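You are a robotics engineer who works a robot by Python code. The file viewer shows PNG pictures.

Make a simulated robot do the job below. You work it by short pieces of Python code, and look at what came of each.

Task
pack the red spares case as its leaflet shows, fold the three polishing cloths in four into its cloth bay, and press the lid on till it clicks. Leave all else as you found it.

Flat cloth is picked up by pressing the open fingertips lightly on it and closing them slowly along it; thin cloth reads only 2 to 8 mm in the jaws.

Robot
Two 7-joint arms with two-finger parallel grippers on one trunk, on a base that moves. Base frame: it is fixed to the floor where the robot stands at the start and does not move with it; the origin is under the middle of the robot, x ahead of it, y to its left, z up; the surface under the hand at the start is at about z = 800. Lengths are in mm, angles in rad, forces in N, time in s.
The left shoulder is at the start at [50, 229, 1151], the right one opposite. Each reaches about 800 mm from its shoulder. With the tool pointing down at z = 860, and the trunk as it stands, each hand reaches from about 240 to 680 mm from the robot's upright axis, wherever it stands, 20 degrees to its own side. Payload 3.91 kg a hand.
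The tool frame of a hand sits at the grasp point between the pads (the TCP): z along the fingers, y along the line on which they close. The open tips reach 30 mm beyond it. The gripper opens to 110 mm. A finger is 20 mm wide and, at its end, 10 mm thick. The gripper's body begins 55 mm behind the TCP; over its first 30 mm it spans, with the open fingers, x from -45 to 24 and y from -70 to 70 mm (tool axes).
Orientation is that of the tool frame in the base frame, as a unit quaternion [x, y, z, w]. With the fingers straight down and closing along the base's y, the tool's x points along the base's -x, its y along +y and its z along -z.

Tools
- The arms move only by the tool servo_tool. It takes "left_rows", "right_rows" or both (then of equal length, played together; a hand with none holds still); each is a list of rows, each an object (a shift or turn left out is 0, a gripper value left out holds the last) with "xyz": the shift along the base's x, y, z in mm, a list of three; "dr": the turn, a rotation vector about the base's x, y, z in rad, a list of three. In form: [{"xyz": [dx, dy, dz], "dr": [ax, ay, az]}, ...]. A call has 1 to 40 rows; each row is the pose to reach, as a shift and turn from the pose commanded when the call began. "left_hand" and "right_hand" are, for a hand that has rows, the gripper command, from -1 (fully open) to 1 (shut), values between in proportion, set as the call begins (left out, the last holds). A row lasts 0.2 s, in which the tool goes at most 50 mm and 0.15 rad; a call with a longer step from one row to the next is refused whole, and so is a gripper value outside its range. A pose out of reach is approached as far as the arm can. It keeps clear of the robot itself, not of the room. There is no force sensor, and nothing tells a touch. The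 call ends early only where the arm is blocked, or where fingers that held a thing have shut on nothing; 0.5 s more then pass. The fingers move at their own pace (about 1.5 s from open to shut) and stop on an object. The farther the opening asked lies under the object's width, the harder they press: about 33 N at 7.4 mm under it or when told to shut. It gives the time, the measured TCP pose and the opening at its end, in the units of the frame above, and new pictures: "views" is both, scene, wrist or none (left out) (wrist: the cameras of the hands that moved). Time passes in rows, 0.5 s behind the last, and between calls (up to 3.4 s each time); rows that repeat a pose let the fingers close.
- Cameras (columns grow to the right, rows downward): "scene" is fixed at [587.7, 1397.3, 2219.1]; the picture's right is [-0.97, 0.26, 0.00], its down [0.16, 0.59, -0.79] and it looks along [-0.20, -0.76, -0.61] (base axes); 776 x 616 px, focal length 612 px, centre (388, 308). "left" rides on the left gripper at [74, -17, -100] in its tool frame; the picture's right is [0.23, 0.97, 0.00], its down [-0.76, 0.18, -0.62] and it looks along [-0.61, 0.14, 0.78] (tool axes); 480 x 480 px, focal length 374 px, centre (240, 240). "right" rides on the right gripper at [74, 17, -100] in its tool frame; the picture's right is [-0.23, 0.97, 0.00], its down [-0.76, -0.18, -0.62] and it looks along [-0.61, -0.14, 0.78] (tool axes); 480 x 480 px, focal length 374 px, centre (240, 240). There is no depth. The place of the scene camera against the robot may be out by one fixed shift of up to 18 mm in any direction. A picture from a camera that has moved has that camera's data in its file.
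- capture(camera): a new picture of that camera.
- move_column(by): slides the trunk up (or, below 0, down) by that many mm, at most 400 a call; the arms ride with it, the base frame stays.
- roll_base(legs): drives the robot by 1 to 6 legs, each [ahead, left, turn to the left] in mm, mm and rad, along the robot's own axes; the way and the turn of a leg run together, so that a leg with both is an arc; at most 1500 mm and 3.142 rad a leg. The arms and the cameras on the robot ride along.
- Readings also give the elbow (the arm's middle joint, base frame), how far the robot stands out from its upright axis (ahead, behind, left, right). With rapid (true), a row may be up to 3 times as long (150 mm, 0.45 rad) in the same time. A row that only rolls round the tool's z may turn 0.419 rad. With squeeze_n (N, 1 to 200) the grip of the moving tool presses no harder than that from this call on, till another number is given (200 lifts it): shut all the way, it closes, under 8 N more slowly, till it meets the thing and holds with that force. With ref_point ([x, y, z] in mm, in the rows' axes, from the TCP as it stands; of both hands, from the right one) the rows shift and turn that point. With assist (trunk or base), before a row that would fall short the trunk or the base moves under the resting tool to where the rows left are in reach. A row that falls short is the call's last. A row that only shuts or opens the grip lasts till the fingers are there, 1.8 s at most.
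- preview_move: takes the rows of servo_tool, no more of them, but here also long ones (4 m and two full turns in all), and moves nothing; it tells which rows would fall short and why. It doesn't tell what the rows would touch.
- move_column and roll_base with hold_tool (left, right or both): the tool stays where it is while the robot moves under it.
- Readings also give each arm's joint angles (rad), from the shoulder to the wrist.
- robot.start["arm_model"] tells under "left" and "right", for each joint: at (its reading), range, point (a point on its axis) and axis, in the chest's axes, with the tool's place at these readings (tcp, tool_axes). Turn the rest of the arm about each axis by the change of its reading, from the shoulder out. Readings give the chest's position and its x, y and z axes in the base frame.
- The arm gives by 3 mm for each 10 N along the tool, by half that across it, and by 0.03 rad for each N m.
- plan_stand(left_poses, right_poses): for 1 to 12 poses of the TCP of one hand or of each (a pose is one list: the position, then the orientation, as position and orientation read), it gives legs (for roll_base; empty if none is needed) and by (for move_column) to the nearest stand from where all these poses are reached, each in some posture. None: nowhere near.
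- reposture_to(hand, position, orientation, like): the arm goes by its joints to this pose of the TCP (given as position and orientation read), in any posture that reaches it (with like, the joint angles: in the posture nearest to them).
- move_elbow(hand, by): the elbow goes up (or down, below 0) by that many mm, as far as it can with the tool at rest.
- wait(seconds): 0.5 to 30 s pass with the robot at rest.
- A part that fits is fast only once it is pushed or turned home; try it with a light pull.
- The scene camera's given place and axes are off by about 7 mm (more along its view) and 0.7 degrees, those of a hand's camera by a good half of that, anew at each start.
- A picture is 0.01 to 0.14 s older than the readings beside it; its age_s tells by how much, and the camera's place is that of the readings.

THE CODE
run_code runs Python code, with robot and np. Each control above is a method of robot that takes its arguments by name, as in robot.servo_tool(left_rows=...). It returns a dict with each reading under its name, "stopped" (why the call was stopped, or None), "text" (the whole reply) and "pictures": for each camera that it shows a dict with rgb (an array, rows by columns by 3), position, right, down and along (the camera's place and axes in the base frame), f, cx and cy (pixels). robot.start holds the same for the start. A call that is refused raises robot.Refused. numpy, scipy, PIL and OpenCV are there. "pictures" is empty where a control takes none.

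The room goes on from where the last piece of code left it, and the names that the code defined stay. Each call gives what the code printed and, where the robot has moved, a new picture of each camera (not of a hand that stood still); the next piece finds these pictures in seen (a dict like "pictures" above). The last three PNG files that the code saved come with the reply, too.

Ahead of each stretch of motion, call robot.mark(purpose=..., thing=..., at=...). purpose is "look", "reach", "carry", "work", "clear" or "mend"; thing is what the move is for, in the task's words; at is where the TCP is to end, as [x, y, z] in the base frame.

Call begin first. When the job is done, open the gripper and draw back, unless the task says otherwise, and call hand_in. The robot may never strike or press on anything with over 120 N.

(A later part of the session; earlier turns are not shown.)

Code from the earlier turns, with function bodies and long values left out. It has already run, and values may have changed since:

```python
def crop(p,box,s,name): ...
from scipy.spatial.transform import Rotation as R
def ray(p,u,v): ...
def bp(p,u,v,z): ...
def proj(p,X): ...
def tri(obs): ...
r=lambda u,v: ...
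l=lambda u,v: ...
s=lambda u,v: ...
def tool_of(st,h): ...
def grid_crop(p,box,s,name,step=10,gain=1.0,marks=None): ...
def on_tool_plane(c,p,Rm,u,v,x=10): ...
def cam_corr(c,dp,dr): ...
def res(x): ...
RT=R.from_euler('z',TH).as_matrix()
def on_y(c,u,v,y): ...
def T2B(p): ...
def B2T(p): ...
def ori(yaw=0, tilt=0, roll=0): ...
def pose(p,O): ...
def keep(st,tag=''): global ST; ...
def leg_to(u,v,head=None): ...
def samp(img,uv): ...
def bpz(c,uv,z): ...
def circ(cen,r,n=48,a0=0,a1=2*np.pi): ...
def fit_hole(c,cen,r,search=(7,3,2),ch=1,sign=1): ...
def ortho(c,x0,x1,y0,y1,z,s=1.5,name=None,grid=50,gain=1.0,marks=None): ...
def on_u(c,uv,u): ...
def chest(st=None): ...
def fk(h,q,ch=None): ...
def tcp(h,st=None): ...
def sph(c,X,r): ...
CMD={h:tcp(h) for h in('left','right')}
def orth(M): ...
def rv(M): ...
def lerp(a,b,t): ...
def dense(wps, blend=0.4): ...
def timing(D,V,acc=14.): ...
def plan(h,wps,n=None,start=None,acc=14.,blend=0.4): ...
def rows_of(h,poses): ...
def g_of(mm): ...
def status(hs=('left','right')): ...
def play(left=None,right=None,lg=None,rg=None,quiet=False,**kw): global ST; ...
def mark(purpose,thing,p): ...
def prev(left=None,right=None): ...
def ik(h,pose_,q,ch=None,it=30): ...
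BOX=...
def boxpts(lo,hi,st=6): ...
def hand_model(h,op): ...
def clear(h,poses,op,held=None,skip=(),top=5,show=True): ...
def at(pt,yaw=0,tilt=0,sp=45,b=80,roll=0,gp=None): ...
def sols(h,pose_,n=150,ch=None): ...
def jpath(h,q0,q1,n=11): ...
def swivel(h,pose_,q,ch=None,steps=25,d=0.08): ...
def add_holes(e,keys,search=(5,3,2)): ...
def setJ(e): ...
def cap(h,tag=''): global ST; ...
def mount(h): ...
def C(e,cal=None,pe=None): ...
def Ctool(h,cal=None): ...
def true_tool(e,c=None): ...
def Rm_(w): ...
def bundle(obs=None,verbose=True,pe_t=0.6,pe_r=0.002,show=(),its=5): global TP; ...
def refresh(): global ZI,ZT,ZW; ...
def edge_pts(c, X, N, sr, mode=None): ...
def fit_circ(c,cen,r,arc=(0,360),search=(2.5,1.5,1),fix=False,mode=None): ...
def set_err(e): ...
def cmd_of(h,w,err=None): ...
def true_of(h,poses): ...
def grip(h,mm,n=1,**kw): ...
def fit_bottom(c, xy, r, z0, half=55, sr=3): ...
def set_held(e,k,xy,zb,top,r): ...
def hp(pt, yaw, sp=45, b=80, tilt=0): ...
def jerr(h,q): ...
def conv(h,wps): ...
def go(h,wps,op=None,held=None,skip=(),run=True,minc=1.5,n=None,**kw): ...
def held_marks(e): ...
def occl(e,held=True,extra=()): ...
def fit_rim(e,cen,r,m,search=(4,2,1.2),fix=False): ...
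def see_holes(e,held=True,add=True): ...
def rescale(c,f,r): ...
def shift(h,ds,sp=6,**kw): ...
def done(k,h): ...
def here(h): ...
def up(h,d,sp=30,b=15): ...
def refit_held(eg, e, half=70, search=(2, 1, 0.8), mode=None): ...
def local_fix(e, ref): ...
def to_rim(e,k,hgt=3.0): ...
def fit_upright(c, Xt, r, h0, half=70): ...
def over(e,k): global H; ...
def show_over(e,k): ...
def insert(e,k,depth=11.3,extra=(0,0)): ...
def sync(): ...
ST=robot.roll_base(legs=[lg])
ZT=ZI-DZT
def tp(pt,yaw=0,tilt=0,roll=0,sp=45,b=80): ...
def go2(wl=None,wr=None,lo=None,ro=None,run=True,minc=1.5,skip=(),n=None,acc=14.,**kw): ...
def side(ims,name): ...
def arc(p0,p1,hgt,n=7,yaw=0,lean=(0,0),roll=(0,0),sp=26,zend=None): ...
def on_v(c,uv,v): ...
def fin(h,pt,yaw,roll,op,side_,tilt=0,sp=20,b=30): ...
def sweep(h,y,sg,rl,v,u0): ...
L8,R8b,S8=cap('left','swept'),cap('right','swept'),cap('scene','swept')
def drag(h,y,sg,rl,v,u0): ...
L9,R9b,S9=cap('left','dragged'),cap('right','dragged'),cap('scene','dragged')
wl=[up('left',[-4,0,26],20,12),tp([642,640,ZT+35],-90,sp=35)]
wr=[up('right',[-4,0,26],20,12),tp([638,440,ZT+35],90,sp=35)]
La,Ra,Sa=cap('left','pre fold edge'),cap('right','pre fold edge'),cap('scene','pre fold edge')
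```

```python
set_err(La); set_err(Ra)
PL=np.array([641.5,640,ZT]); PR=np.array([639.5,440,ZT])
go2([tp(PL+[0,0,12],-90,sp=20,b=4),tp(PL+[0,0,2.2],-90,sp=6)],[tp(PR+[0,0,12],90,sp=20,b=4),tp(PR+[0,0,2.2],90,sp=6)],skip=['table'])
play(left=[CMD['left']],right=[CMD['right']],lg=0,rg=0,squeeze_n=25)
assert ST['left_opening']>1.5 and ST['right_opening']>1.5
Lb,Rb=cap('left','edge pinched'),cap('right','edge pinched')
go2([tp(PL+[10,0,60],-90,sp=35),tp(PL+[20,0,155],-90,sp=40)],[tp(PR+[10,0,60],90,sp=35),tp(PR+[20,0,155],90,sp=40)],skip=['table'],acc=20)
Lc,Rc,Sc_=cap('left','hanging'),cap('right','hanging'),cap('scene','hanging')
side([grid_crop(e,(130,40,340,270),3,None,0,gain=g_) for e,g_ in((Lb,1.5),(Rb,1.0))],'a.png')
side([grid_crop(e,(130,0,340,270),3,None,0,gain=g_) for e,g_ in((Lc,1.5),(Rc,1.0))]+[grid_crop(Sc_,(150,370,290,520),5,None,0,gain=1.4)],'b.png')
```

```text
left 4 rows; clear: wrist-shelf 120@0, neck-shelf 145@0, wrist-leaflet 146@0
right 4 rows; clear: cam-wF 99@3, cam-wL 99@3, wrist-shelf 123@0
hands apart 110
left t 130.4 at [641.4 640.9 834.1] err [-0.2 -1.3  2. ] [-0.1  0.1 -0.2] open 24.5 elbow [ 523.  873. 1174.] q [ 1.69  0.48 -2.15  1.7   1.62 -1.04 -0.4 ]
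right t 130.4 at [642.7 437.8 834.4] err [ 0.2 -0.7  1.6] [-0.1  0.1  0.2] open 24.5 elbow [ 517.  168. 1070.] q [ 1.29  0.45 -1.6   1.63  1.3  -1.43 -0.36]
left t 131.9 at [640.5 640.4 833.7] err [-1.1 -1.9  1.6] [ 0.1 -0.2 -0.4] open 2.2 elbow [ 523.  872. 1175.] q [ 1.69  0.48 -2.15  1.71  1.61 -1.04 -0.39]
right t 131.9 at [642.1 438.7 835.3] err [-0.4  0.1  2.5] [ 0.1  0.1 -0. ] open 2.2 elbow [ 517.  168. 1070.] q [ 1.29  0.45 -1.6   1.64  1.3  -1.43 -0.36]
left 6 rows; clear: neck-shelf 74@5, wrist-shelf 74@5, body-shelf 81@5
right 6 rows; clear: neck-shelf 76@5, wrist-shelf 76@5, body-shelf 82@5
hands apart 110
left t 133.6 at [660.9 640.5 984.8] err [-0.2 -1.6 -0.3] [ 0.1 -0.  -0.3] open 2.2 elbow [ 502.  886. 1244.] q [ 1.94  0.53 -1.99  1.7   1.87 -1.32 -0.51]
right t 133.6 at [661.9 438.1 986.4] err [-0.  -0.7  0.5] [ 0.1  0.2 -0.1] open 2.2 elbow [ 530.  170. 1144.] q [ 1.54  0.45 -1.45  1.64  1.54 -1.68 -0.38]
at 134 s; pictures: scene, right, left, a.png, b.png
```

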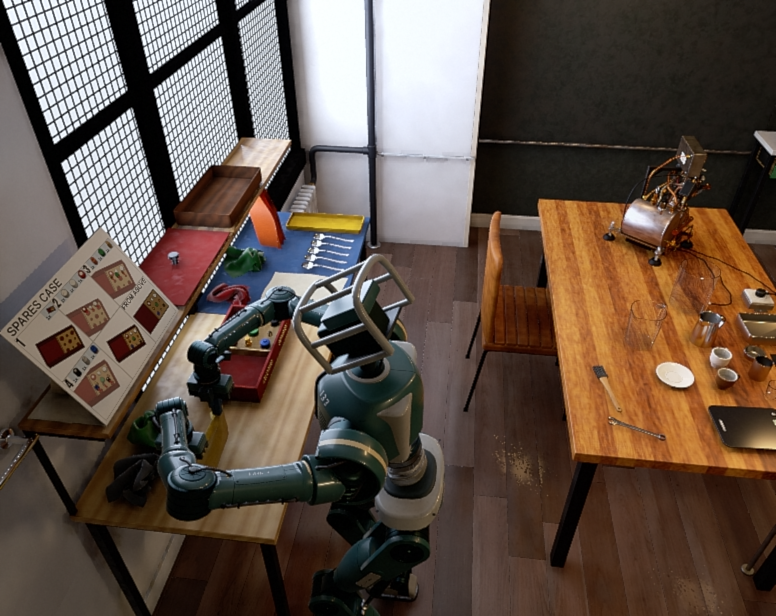

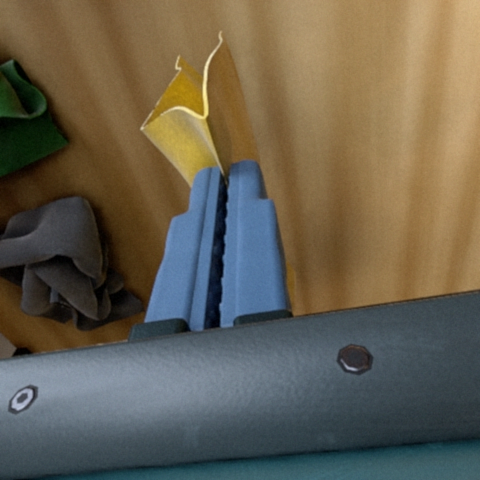

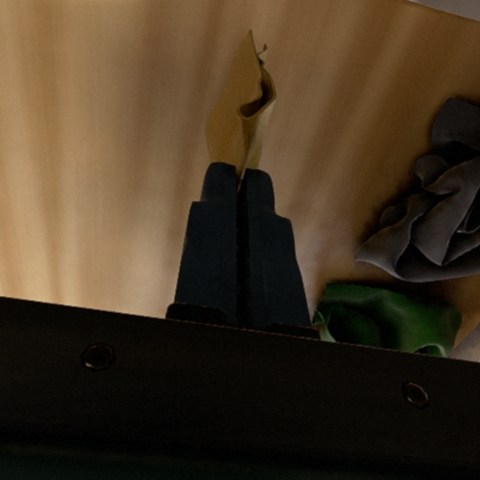

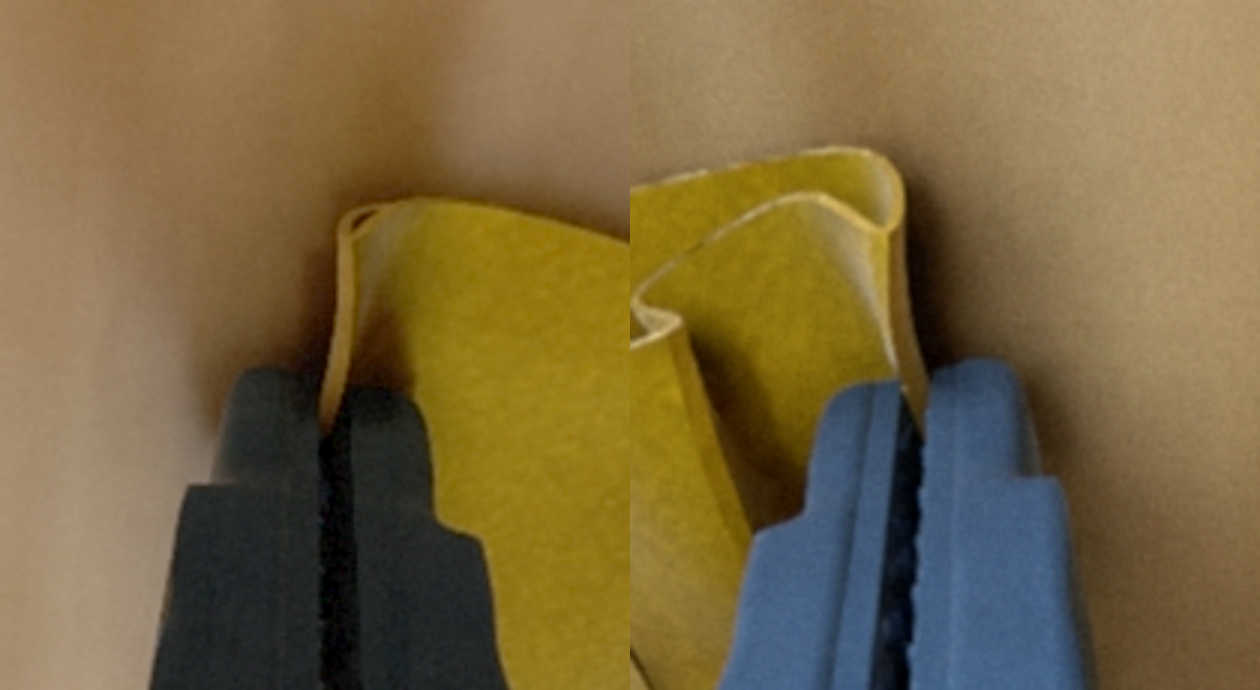

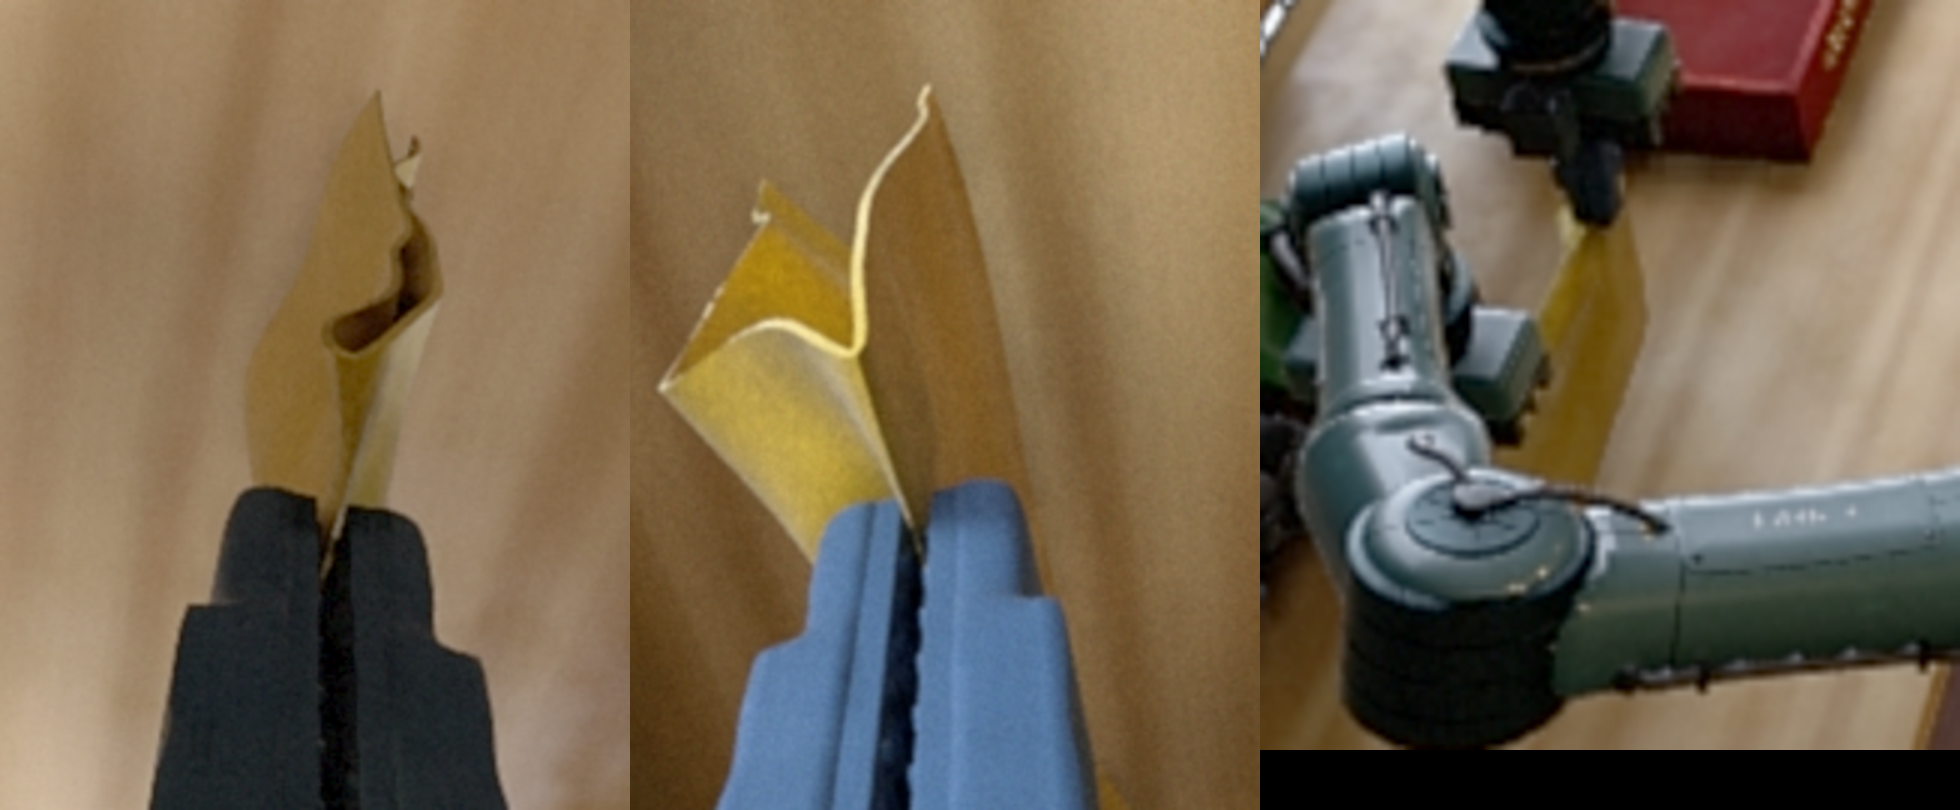

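```python
def lay(v,y,rl,pts): return [tp([u,v,ZT+z],y,0,rl*k,sp=s_) for u,z,k,s_ in pts]
pts_=[(648,122,0.1,22),(612,72,0.4,24),(575,30,0.8,22),(548,12,1,16)]
go2(lay(641,-90,25,pts_),lay(439,90,-25,pts_),skip=['table'],acc=10)
Ld,Rd,Sd=cap('left','laid'),cap('right','laid'),cap('scene','laid')
side([grid_crop(e,(0,0,480,340),2,None,0,gain=g_) for e,g_ in((Ld,1.5),(Rd,1.0))],'a.png')
side([ortho(C(e),520,720,v0,v0+200,ZT+3,3,None,20,gain=g_) for e,g_,v0 in((Ld,1.5,520),(Rd,1.1,360))],'b.png')
```

```text
left 11 rows; clear: wrist-shelf 80@0, neck-shelf 80@0, body-shelf 91@0
right 11 rows; clear: wrist-shelf 81@0, neck-shelf 81@0, body-shelf 91@0
hands apart 111
left t 138.2 at [536.5 641.  838.6] err [-0.1 -2.1 -0.3] [-0.2  0.   0. ] open 2.2 elbow [ 512.  896. 1159.] q [ 1.65  0.56 -2.25  2.34  0.7  -1.24  0.47]
right t 138.2 at [538.6 438.1 839.9] err [-0.9 -0.5  0.1] [-0.   0.2  0.1] open 2.2 elbow [ 503.  145. 1058.] q [ 1.25  0.54 -1.81  2.25  0.67 -1.55  0.25]
at 138 s; pictures: scene, right, left, a.png, b.png
```

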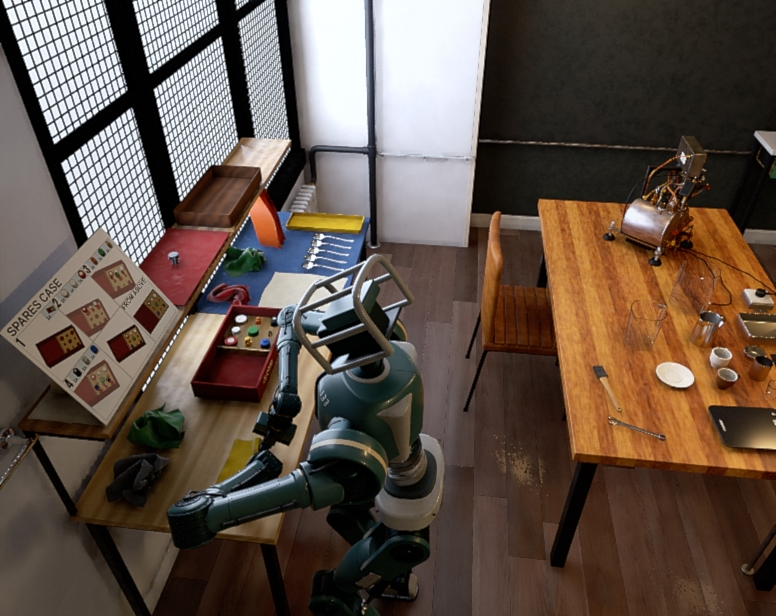

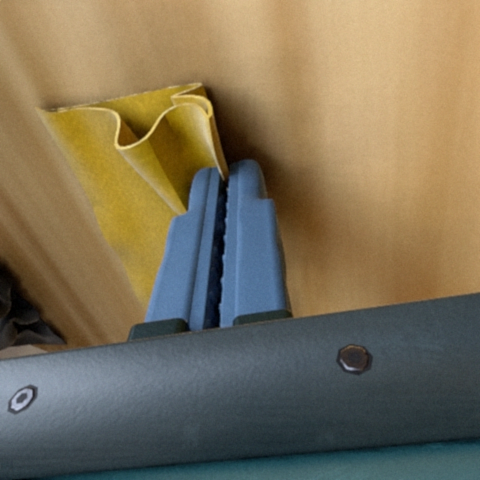

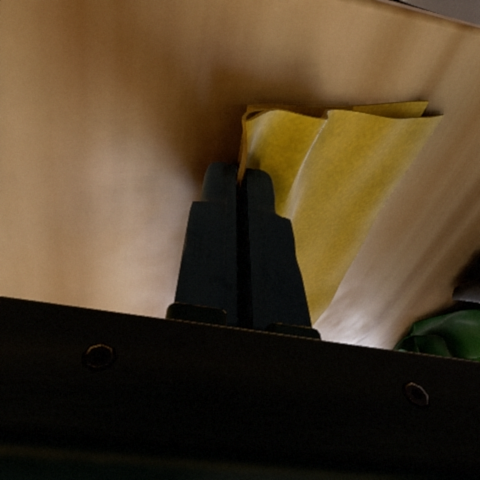

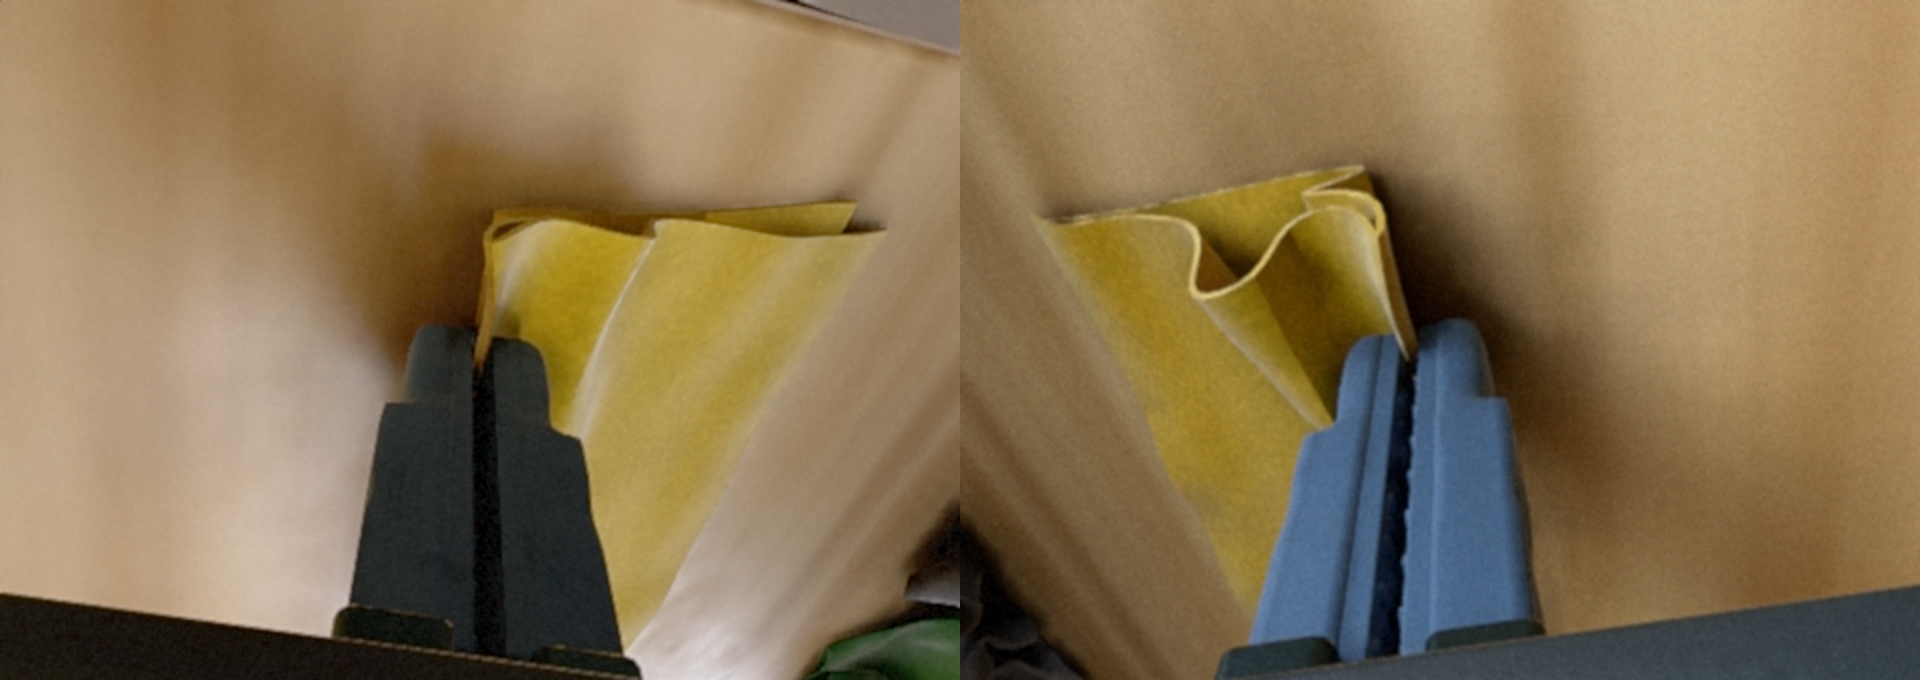

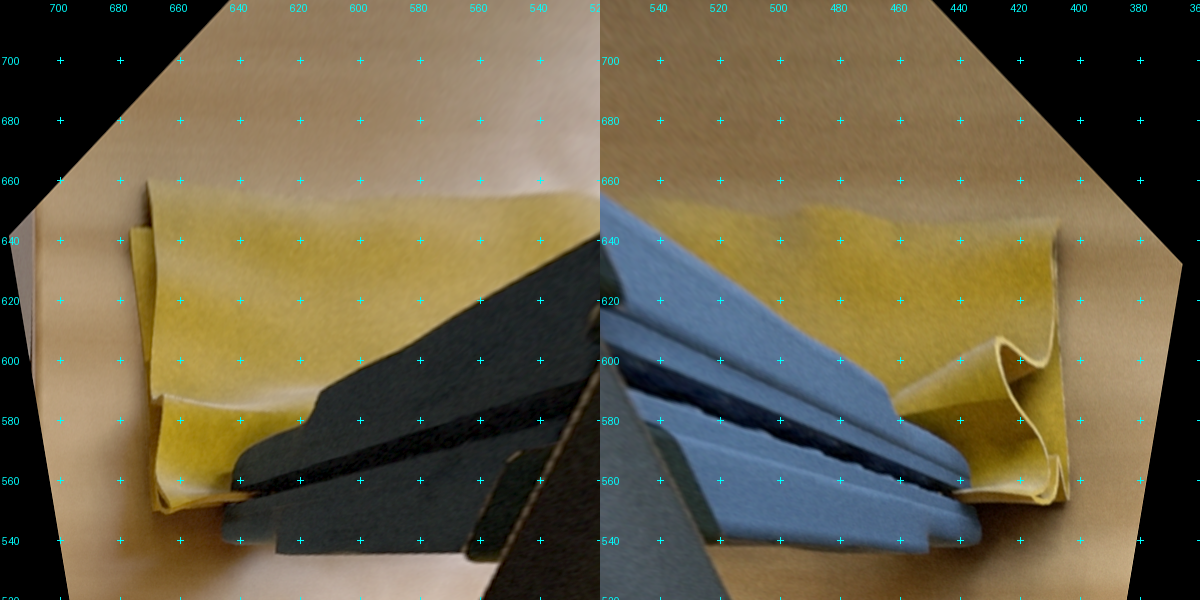

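```python
status()
es=cap('scene','s_now'); el=cap('left','l_now'); er=cap('right','r_now')
import inspect
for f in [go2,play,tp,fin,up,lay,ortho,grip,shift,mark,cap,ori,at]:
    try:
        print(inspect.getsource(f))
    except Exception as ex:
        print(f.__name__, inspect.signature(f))
from PIL import Image
Image.fromarray(es['rgb']).resize((1164,924)).save('s_now.png')
side([el['rgb'],er['rgb']],'w_now.png')
```

```text
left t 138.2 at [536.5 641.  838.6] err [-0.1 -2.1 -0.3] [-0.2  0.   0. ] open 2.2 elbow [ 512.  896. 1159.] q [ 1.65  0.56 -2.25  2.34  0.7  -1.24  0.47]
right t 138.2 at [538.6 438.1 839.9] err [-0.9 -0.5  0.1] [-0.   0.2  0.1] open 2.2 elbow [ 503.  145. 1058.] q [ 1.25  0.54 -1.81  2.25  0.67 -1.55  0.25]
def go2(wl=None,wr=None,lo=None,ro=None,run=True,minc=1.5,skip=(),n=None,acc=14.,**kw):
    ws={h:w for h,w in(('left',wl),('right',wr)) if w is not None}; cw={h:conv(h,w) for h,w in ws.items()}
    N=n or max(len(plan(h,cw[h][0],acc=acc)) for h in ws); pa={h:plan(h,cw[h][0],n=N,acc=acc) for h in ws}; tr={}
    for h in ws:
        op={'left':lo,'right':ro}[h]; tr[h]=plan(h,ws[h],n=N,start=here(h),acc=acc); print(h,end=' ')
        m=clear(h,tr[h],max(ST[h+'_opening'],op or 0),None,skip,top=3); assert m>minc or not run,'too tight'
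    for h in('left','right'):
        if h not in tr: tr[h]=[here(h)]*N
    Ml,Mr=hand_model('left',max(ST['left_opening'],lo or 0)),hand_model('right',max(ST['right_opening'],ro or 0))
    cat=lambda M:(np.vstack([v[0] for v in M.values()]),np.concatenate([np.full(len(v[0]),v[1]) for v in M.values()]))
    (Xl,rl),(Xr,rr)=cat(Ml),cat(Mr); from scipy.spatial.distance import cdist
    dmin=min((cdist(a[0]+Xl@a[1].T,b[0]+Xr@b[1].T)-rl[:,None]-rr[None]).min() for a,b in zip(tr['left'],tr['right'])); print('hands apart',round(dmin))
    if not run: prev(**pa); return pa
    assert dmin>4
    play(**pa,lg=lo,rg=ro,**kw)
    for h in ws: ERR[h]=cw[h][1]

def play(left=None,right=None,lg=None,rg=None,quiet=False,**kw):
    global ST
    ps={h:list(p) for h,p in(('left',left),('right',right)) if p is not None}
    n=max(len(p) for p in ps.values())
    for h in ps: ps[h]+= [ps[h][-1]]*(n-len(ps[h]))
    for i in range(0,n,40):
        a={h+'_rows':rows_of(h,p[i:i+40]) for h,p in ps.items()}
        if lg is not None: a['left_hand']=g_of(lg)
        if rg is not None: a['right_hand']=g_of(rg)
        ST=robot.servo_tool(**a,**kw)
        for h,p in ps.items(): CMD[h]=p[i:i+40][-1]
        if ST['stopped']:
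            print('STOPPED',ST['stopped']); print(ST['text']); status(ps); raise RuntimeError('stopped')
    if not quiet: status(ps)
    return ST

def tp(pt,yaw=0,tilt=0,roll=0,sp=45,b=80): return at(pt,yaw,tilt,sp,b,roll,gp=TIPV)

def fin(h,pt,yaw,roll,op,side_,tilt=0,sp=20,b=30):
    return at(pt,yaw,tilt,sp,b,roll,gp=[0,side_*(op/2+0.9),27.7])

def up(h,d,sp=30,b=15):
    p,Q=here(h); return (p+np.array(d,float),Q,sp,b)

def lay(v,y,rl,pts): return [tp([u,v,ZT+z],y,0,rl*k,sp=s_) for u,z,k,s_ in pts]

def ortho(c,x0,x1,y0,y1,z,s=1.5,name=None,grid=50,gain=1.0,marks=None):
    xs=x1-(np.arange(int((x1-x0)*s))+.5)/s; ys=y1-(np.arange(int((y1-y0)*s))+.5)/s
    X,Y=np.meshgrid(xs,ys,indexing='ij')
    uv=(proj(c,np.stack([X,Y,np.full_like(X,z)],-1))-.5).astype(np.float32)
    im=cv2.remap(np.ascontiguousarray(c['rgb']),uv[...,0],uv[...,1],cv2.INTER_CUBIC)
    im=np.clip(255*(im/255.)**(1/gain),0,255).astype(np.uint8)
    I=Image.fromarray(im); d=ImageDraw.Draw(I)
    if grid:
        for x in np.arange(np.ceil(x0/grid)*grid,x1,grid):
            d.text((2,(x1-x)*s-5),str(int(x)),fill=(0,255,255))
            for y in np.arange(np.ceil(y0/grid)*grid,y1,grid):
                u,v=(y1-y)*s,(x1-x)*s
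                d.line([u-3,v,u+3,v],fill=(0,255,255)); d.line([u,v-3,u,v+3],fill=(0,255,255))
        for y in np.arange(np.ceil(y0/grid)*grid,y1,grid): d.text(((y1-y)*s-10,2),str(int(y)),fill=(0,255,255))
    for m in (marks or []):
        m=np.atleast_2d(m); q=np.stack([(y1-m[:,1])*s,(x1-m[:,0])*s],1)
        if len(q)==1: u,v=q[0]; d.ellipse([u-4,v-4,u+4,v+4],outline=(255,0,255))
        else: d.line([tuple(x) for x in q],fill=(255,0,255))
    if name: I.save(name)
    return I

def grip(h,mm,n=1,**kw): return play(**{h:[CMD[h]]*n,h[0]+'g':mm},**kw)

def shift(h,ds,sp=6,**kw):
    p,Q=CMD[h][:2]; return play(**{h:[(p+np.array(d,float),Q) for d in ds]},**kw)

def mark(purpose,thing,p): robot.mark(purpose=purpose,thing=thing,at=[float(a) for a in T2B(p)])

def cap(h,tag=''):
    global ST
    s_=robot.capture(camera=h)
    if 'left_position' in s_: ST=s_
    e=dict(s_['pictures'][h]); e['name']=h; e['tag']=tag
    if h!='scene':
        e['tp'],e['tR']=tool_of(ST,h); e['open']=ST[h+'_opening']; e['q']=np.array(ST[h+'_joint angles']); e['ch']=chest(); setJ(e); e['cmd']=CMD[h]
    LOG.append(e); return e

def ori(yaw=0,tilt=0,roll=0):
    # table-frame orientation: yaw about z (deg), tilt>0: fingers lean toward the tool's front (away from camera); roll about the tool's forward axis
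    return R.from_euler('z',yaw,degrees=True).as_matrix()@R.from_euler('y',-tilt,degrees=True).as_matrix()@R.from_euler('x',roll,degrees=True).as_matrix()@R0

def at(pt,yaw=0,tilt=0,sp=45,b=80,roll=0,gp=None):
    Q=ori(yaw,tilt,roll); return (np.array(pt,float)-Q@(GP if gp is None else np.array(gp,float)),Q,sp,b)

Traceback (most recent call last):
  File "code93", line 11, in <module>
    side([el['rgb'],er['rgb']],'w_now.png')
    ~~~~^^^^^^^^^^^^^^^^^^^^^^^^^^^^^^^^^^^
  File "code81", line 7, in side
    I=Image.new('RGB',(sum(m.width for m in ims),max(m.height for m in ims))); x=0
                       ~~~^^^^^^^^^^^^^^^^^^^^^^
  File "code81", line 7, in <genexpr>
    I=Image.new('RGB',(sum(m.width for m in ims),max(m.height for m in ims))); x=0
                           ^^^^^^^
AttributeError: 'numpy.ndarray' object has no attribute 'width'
at 138 s; pictures: s_now.png
```

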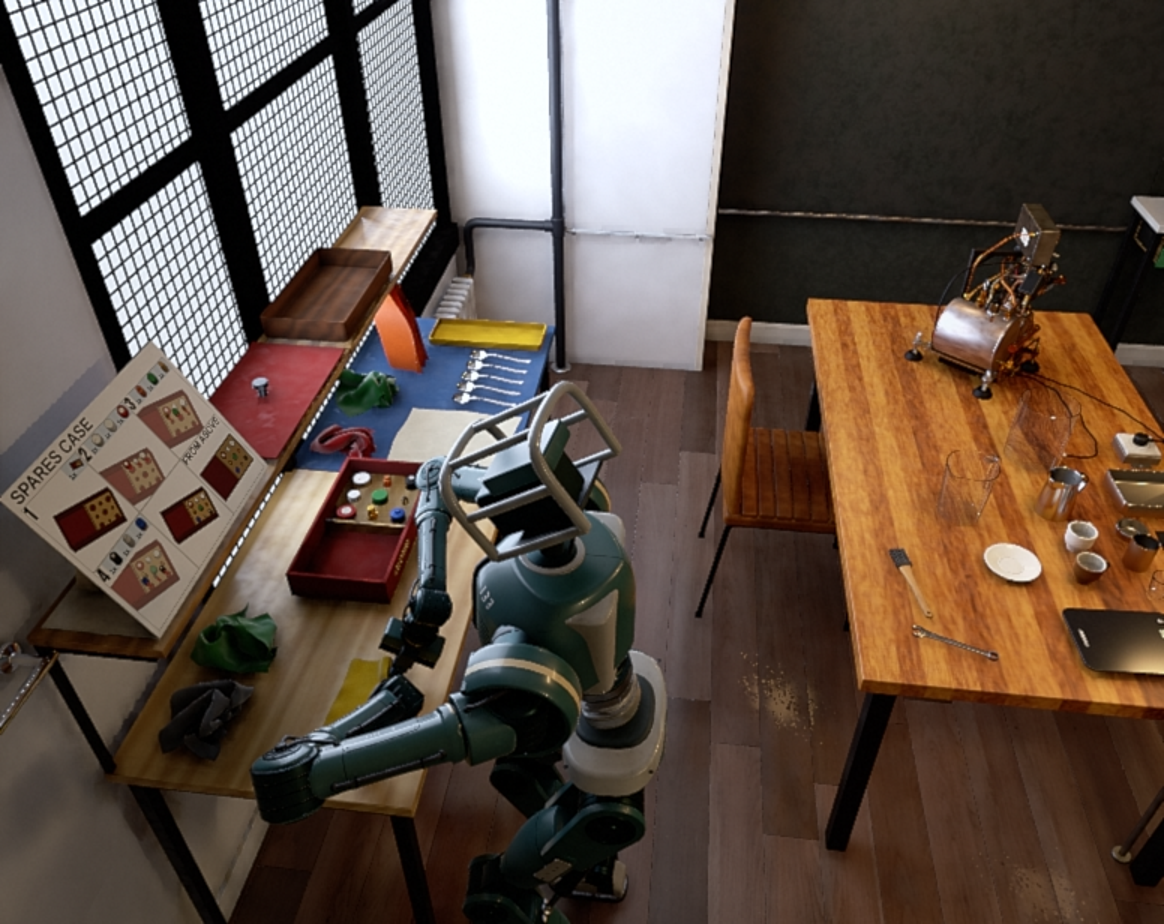

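```python
def im(e,s=2,gain=1.0):
    a=np.clip(255*(e['rgb']/255.)**(1/gain),0,255).astype(np.uint8)
    return Image.fromarray(a).resize((int(a.shape[1]*s),int(a.shape[0]*s)),Image.BICUBIC)
side([im(el,1.6,1.3),im(er,1.6,1.3)],'w_now.png')
side([ortho(C(el),480,720,380,720,ZT+3,2.2,gain=1.3),ortho(C(er),480,720,380,720,ZT+3,2.2,gain=1.3)],'o_now.png')
print(BOX.keys() if isinstance(BOX,dict) else BOX); print(BOX); print(ZT)
```

```text
dict_keys(['table', 'shelf', 'leaflet', 'wF', 'wB', 'wR', 'wL', 'div', 'insert', 'floor'])
{'table': ([442, -1100, 700], [1004, 705, np.float64(799.9937505846309)]), 'shelf': ([777, -1100, np.float64(1136.1937505846308)], [1010, 710, np.float64(1171.1937505846308)]), 'leaflet': ([788, 258, 1165], [1010, 725, 1450]), 'wF': ([np.float64(614.9317018304349), np.float64(-141.8483750263801), np.float64(799.9937505846309)], [np.float64(622.9317018304349), np.float64(256.96510082635893), np.float64(869.5546500980398)]), 'wB': ([np.float64(821.0676321432134), np.float64(-141.8483750263801), np.float64(799.9937505846309)], [np.float64(829.0676321432134), np.float64(256.96510082635893), np.float64(869.5546500980398)]), 'wR': ([np.float64(614.9317018304349), np.float64(-141.8483750263801), np.float64(799.9937505846309)], [np.float64(829.0676321432134), np.float64(-133.8483750263801), np.float64(869.5546500980398)]), 'wL': ([np.float64(614.9317018304349), np.float64(248.96510082635893), np.float64(799.9937505846309)], [np.float64(829.0676321432134), np.float64(256.96510082635893), np.float64(869.5546500980398)]), 'div': ([np.float64(622.9317018304349), np.float64(54.82185855710532), np.float64(799.9937505846309)], [np.float64(821.0676321432134), np.float64(60.82185855710532), np.float64(842.4994333095168)]), 'insert': ([np.float64(622.9317018304349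), np.float64(-133.8483750263801), np.float64(799.9937505846309)], [np.float64(821.0676321432134), np.float64(57.82185855710532), np.float64(828.193750584631)]), 'floor': ([np.float64(622.9317018304349), np.float64(57.82185855710532), np.float64(799.9937505846309)], [np.float64(821.0676321432134), np.float64(248.96510082635893), np.float64(807.9937505846309)])}
801.5937505846309
at 138 s; pictures: w_now.png, o_now.png
```

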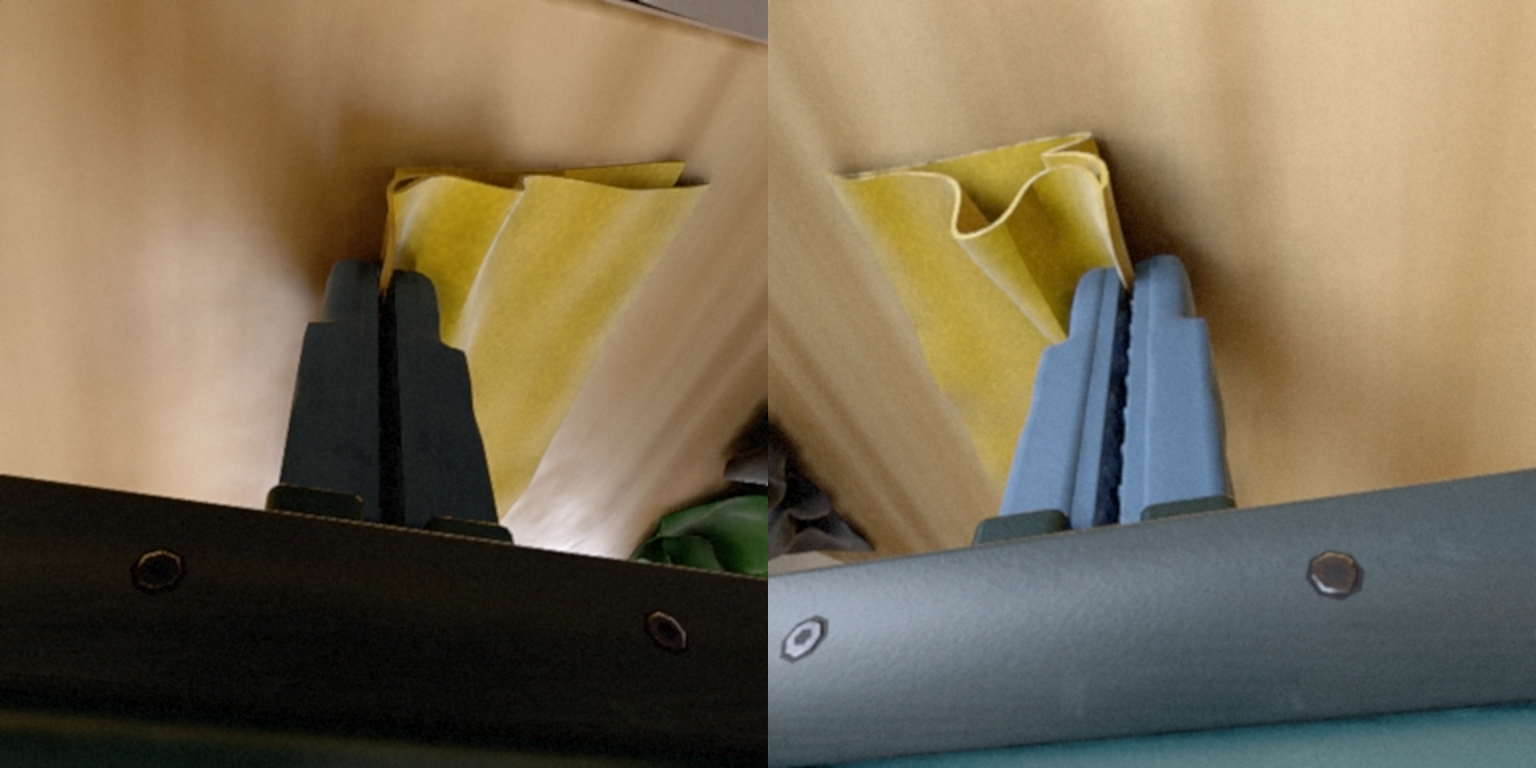

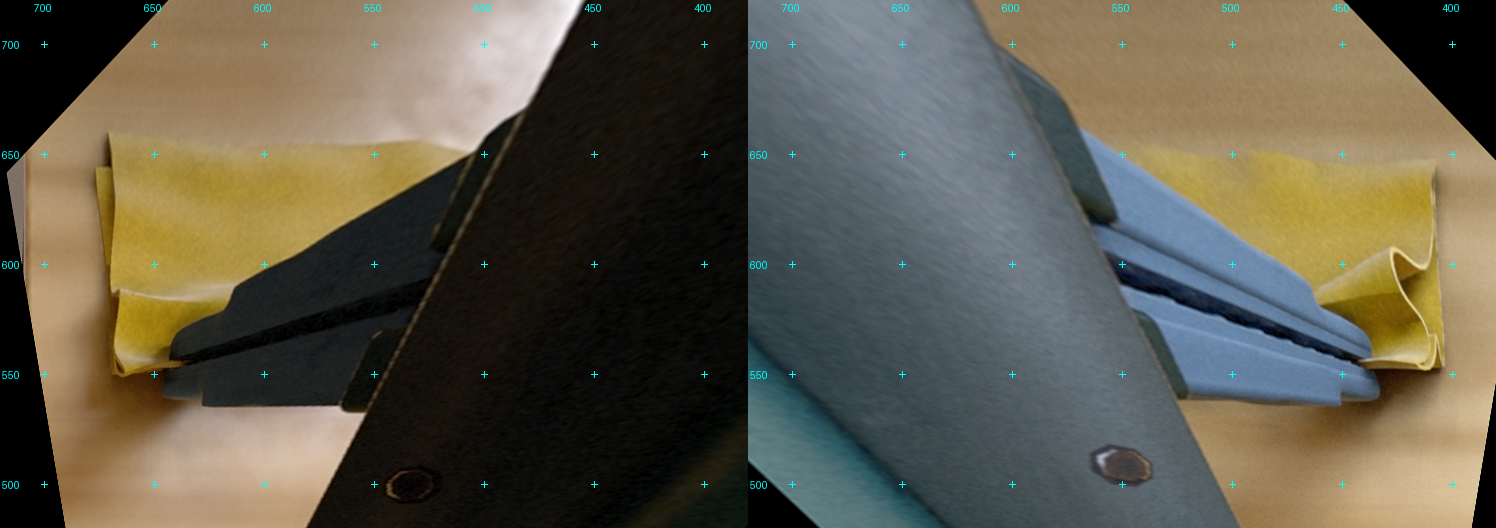

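```python
pts=[(532,22,0.95,14),(512,20,0.85,14),(496,10,0.75,10),(492,6,0.72,8)]
wl=lay(641.5,-90,25,pts); wr=lay(438.5,90,-25,pts)
pa=go2(wl,wr,run=False,skip=['table'])
print(len(pa['left']))
```

```text
left 6 rows; clear: body-shelf 288@0, neck-shelf 305@0, wrist-shelf 306@0
right 6 rows; clear: cam-wF 165@0, cam-wL 165@0, body-wF 173@0
hands apart 113
every row is in reach
6
at 138 s; pictures: scene
```

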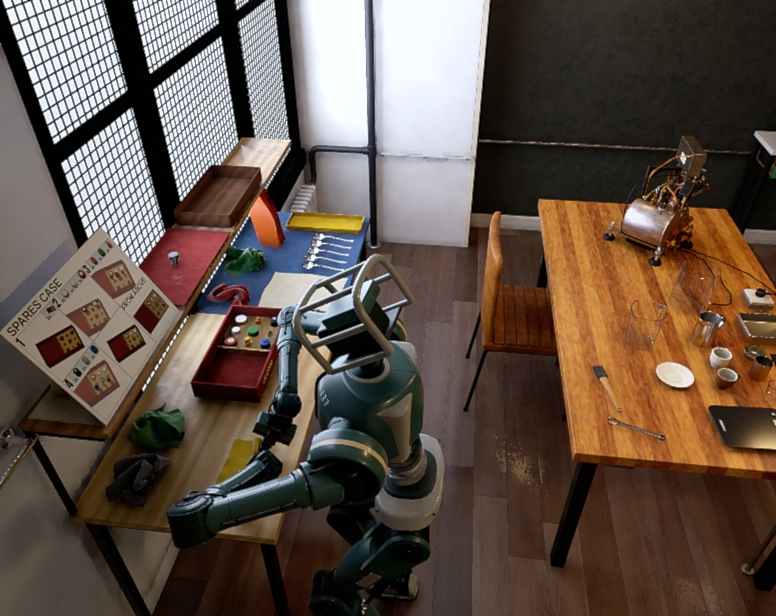

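```python
mark('work','yellow polishing cloth: first fold',[485,641,ZT+32])
go2(wl,wr,skip=['table'],acc=8.)
el=cap('left','l_now'); er=cap('right','r_now')
side([im(el,1.6,1.3),im(er,1.6,1.3)],'w_now.png')
side([ortho(C(el),440,700,380,720,ZT+3,2.2,gain=1.3),ortho(C(er),440,700,380,720,ZT+3,2.2,gain=1.3)],'o_now.png')
```

```text
left 6 rows; clear: body-shelf 288@0, neck-shelf 305@0, wrist-shelf 306@0
right 6 rows; clear: cam-wF 164@0, cam-wL 164@0, body-wF 172@0
hands apart 112
left t 139.9 at [483.1 640.9 833.7] err [-0.7 -2.5 -0.3] [-0.1 -0.1 -0.1] open 2.2 elbow [ 512.  895. 1148.] q [ 1.61  0.56 -2.24  2.43  0.77 -1.28  0.51]
right t 139.9 at [486.1 438.5 835.3] err [-0.6  0.1  0.6] [ 0.1 -0.2  0.2] open 2.2 elbow [ 498.  148. 1044.] q [ 1.19  0.52 -1.81  2.34  0.73 -1.61  0.32]
at 140 s; pictures: scene, right, left, w_now.png, o_now.png
```

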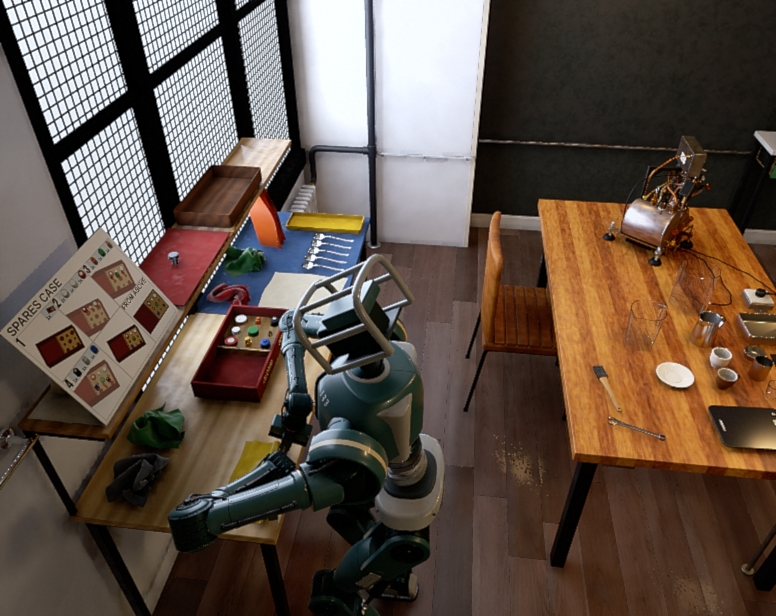

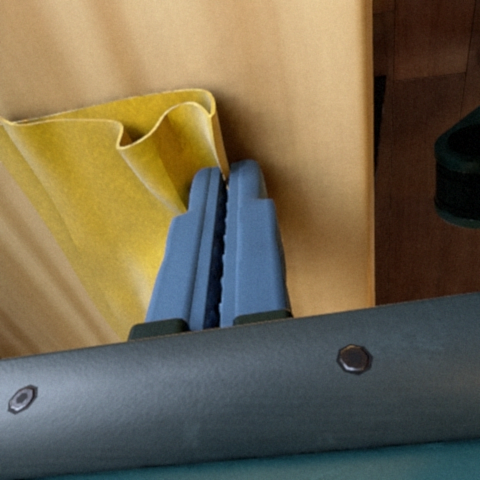

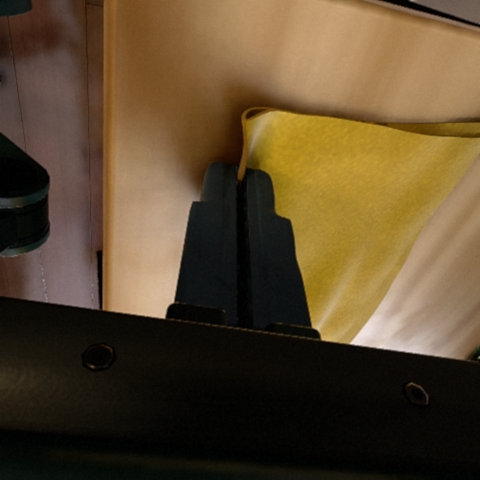

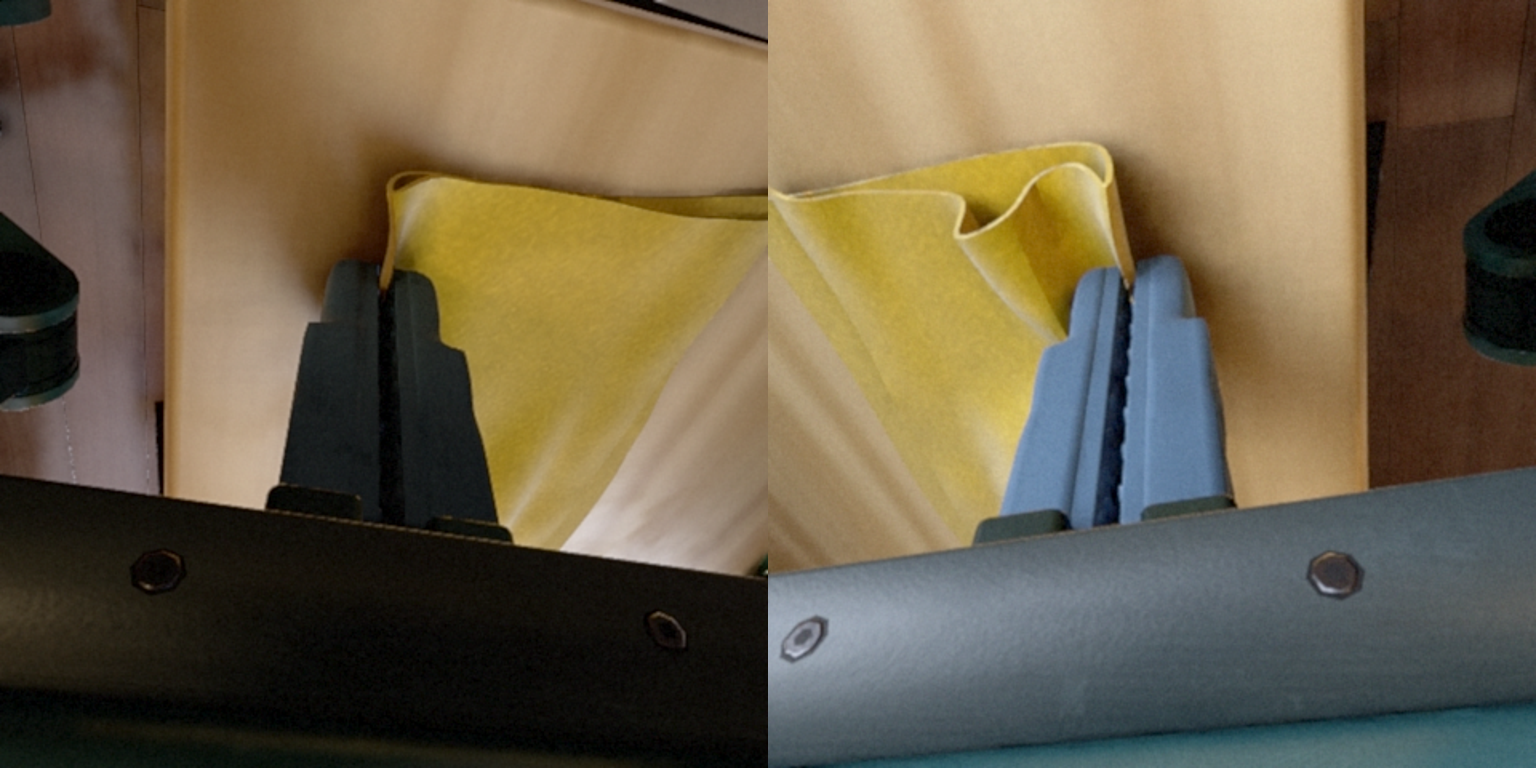

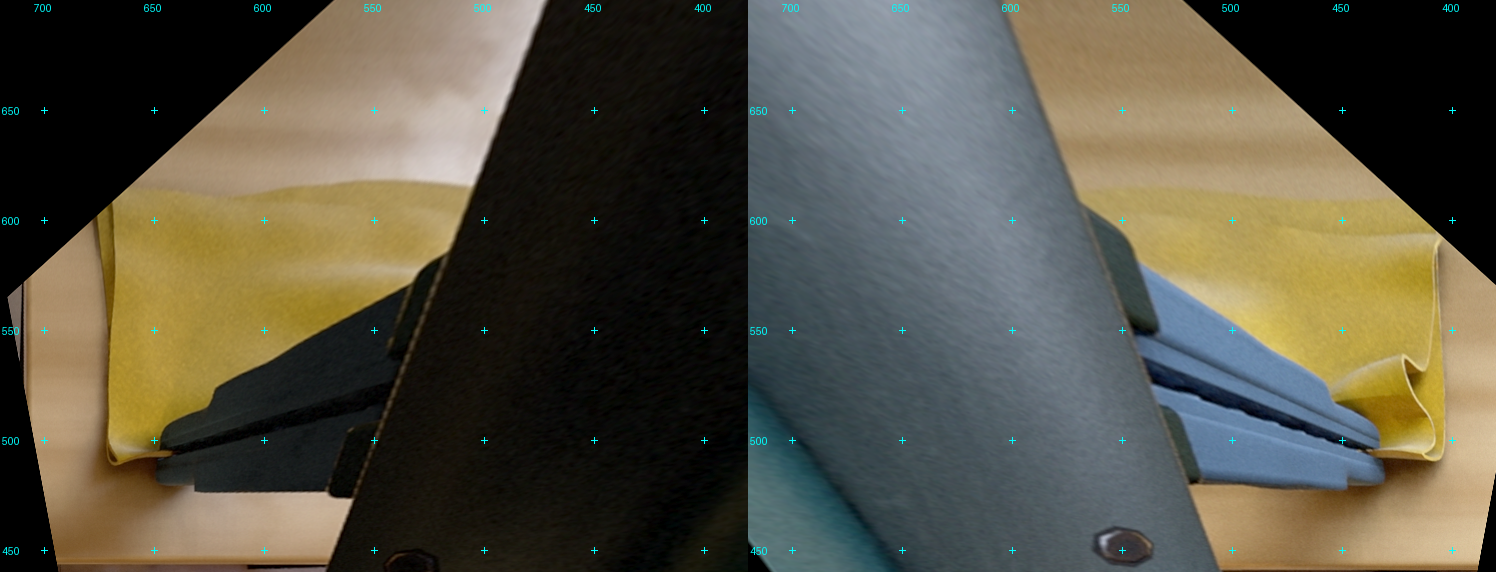

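```python
def pair(c,ang,d,tilt=8,roll=0,sp=30,b=40):
    """c: mid point of the two fingertips; ang: 0 = left hand at +v; d: distance; roll>0: fingers point to the pair's forward"""
    c=np.array(c,float); a=np.radians(ang); e=np.array([-np.sin(a),np.cos(a),0])
    return tp(c+e*d/2,ang-90,tilt,roll,sp,b),tp(c-e*d/2,ang+90,tilt,-roll,sp,b)
def two(lst): return [x[0] for x in lst],[x[1] for x in lst]
def toB(w): return [float(a) for a in np.r_[T2B(w[0]),R.from_matrix(RT@w[1]).as_quat()]]
for A in(90,-90):
    L=[pair([486,540,ZT+35],0,203,0,15),pair([520,540,ZT+70],A/2,150,5,5),pair([548,540,ZT+50],A,96,8),pair([548,540,ZT+3],A,92,8),pair([548,540,ZT+150],A,92,8),pair([560,540,ZT+200],A/2,92,8),pair([570,540,ZT+210],0,92,8)]
    wl,wr=two(L); pa=go2(wl,wr,run=False,skip=['table'],lo=25,ro=25)
L=[pair([740,155,1010],0,92,8,20),pair([806,155,935],0,92,8,25),pair([648,155,820],0,92,8,8)]
wl,wr=two(L)
r=robot.plan_stand(left_poses=[toB(w) for w in wl],right_poses=[toB(w) for w in wr]); print(r['text'])
```

```text
left 43 rows; clear: body-shelf 137@42, body-leaflet 152@42, neck-shelf 165@42
right 43 rows; clear: cam-shelf 77@26, cam-leaflet 102@27, wrist-shelf 111@23
hands apart 17
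every row is in reach
left 43 rows; clear: cam-shelf 77@26, cam-leaflet 102@27, wrist-shelf 111@23
right 43 rows; clear: body-shelf 137@42, body-leaflet 152@42, neck-shelf 165@42
hands apart 17
every row is in reach
legs: [[75.0, -225.0, 0.0]]
by: 0.0
at 140 s; pictures: scene
```

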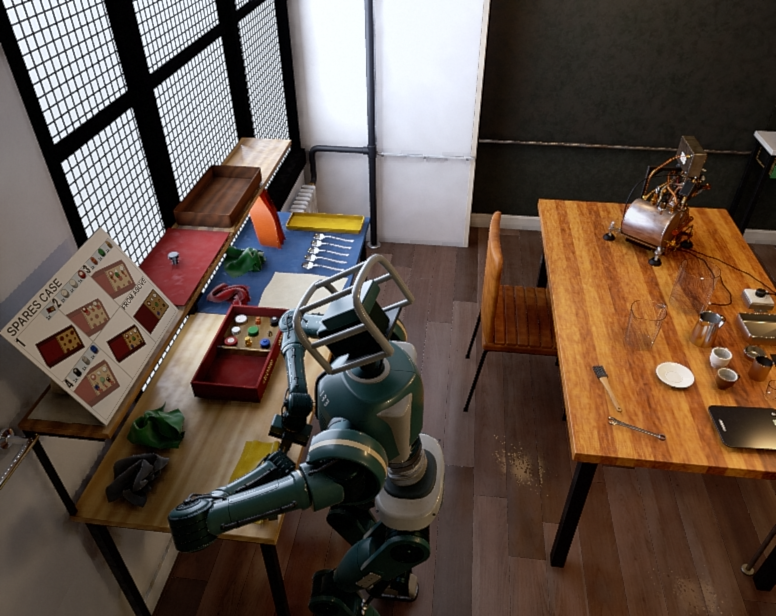

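```python
mark('clear','yellow polishing cloth',[470,641,ZT+55])
play(left=[CMD['left']],right=[CMD['right']],lg=20,rg=20,quiet=True)
mark('reach','yellow polishing cloth: second fold',[500,540,ZT+85])
L=[pair([478,540,ZT+24],0,203,0,16,sp=18,b=12),pair([490,540,ZT+60],12,195,1,12,sp=40),pair([525,540,ZT+78],50,145,5,4),pair([548,540,ZT+58],90,96,8)]
wl,wr=two(L); go2(wl,wr,skip=['table'],lo=36,ro=36)
el=cap('left','y2_l'); er=cap('right','y2_r'); es=cap('scene','y2_s')
side([im(el,1.6,1.3),im(er,1.6,1.3)],'w_now.png')
side([ortho(C(el),440,660,380,720,ZT+3,2.2,gain=1.3),ortho(C(er),440,660,380,720,ZT+3,2.2,gain=1.3)],'o_now.png')
```

```text
left 20 rows; clear: body-wF 241@19, body-wL 241@19, wrist-shelf 271@19
right 20 rows; clear: wrist-shelf 121@19, wrist-leaflet 143@19, neck-shelf 144@19
hands apart 30
left t 145.0 at [496.  540.4 886.6] err [-0.5 -1.5 -0.6] [-0.1  0.  -0.3] open 36.0 elbow [ 540.  827. 1134.] q [ 1.53  0.33 -1.82  2.19  1.25 -1.43  1.9 ]
right t 145.0 at [602.5 538.3 888.6] err [-0.7 -1.1  0.4] [-0.  -0.1  0.2] open 36.4 elbow [ 547.  249. 1105.] q [ 1.43  0.18 -1.62  1.54  1.56 -1.51 -1.78]
at 145 s; pictures: scene, right, left, w_now.png, o_now.png
```

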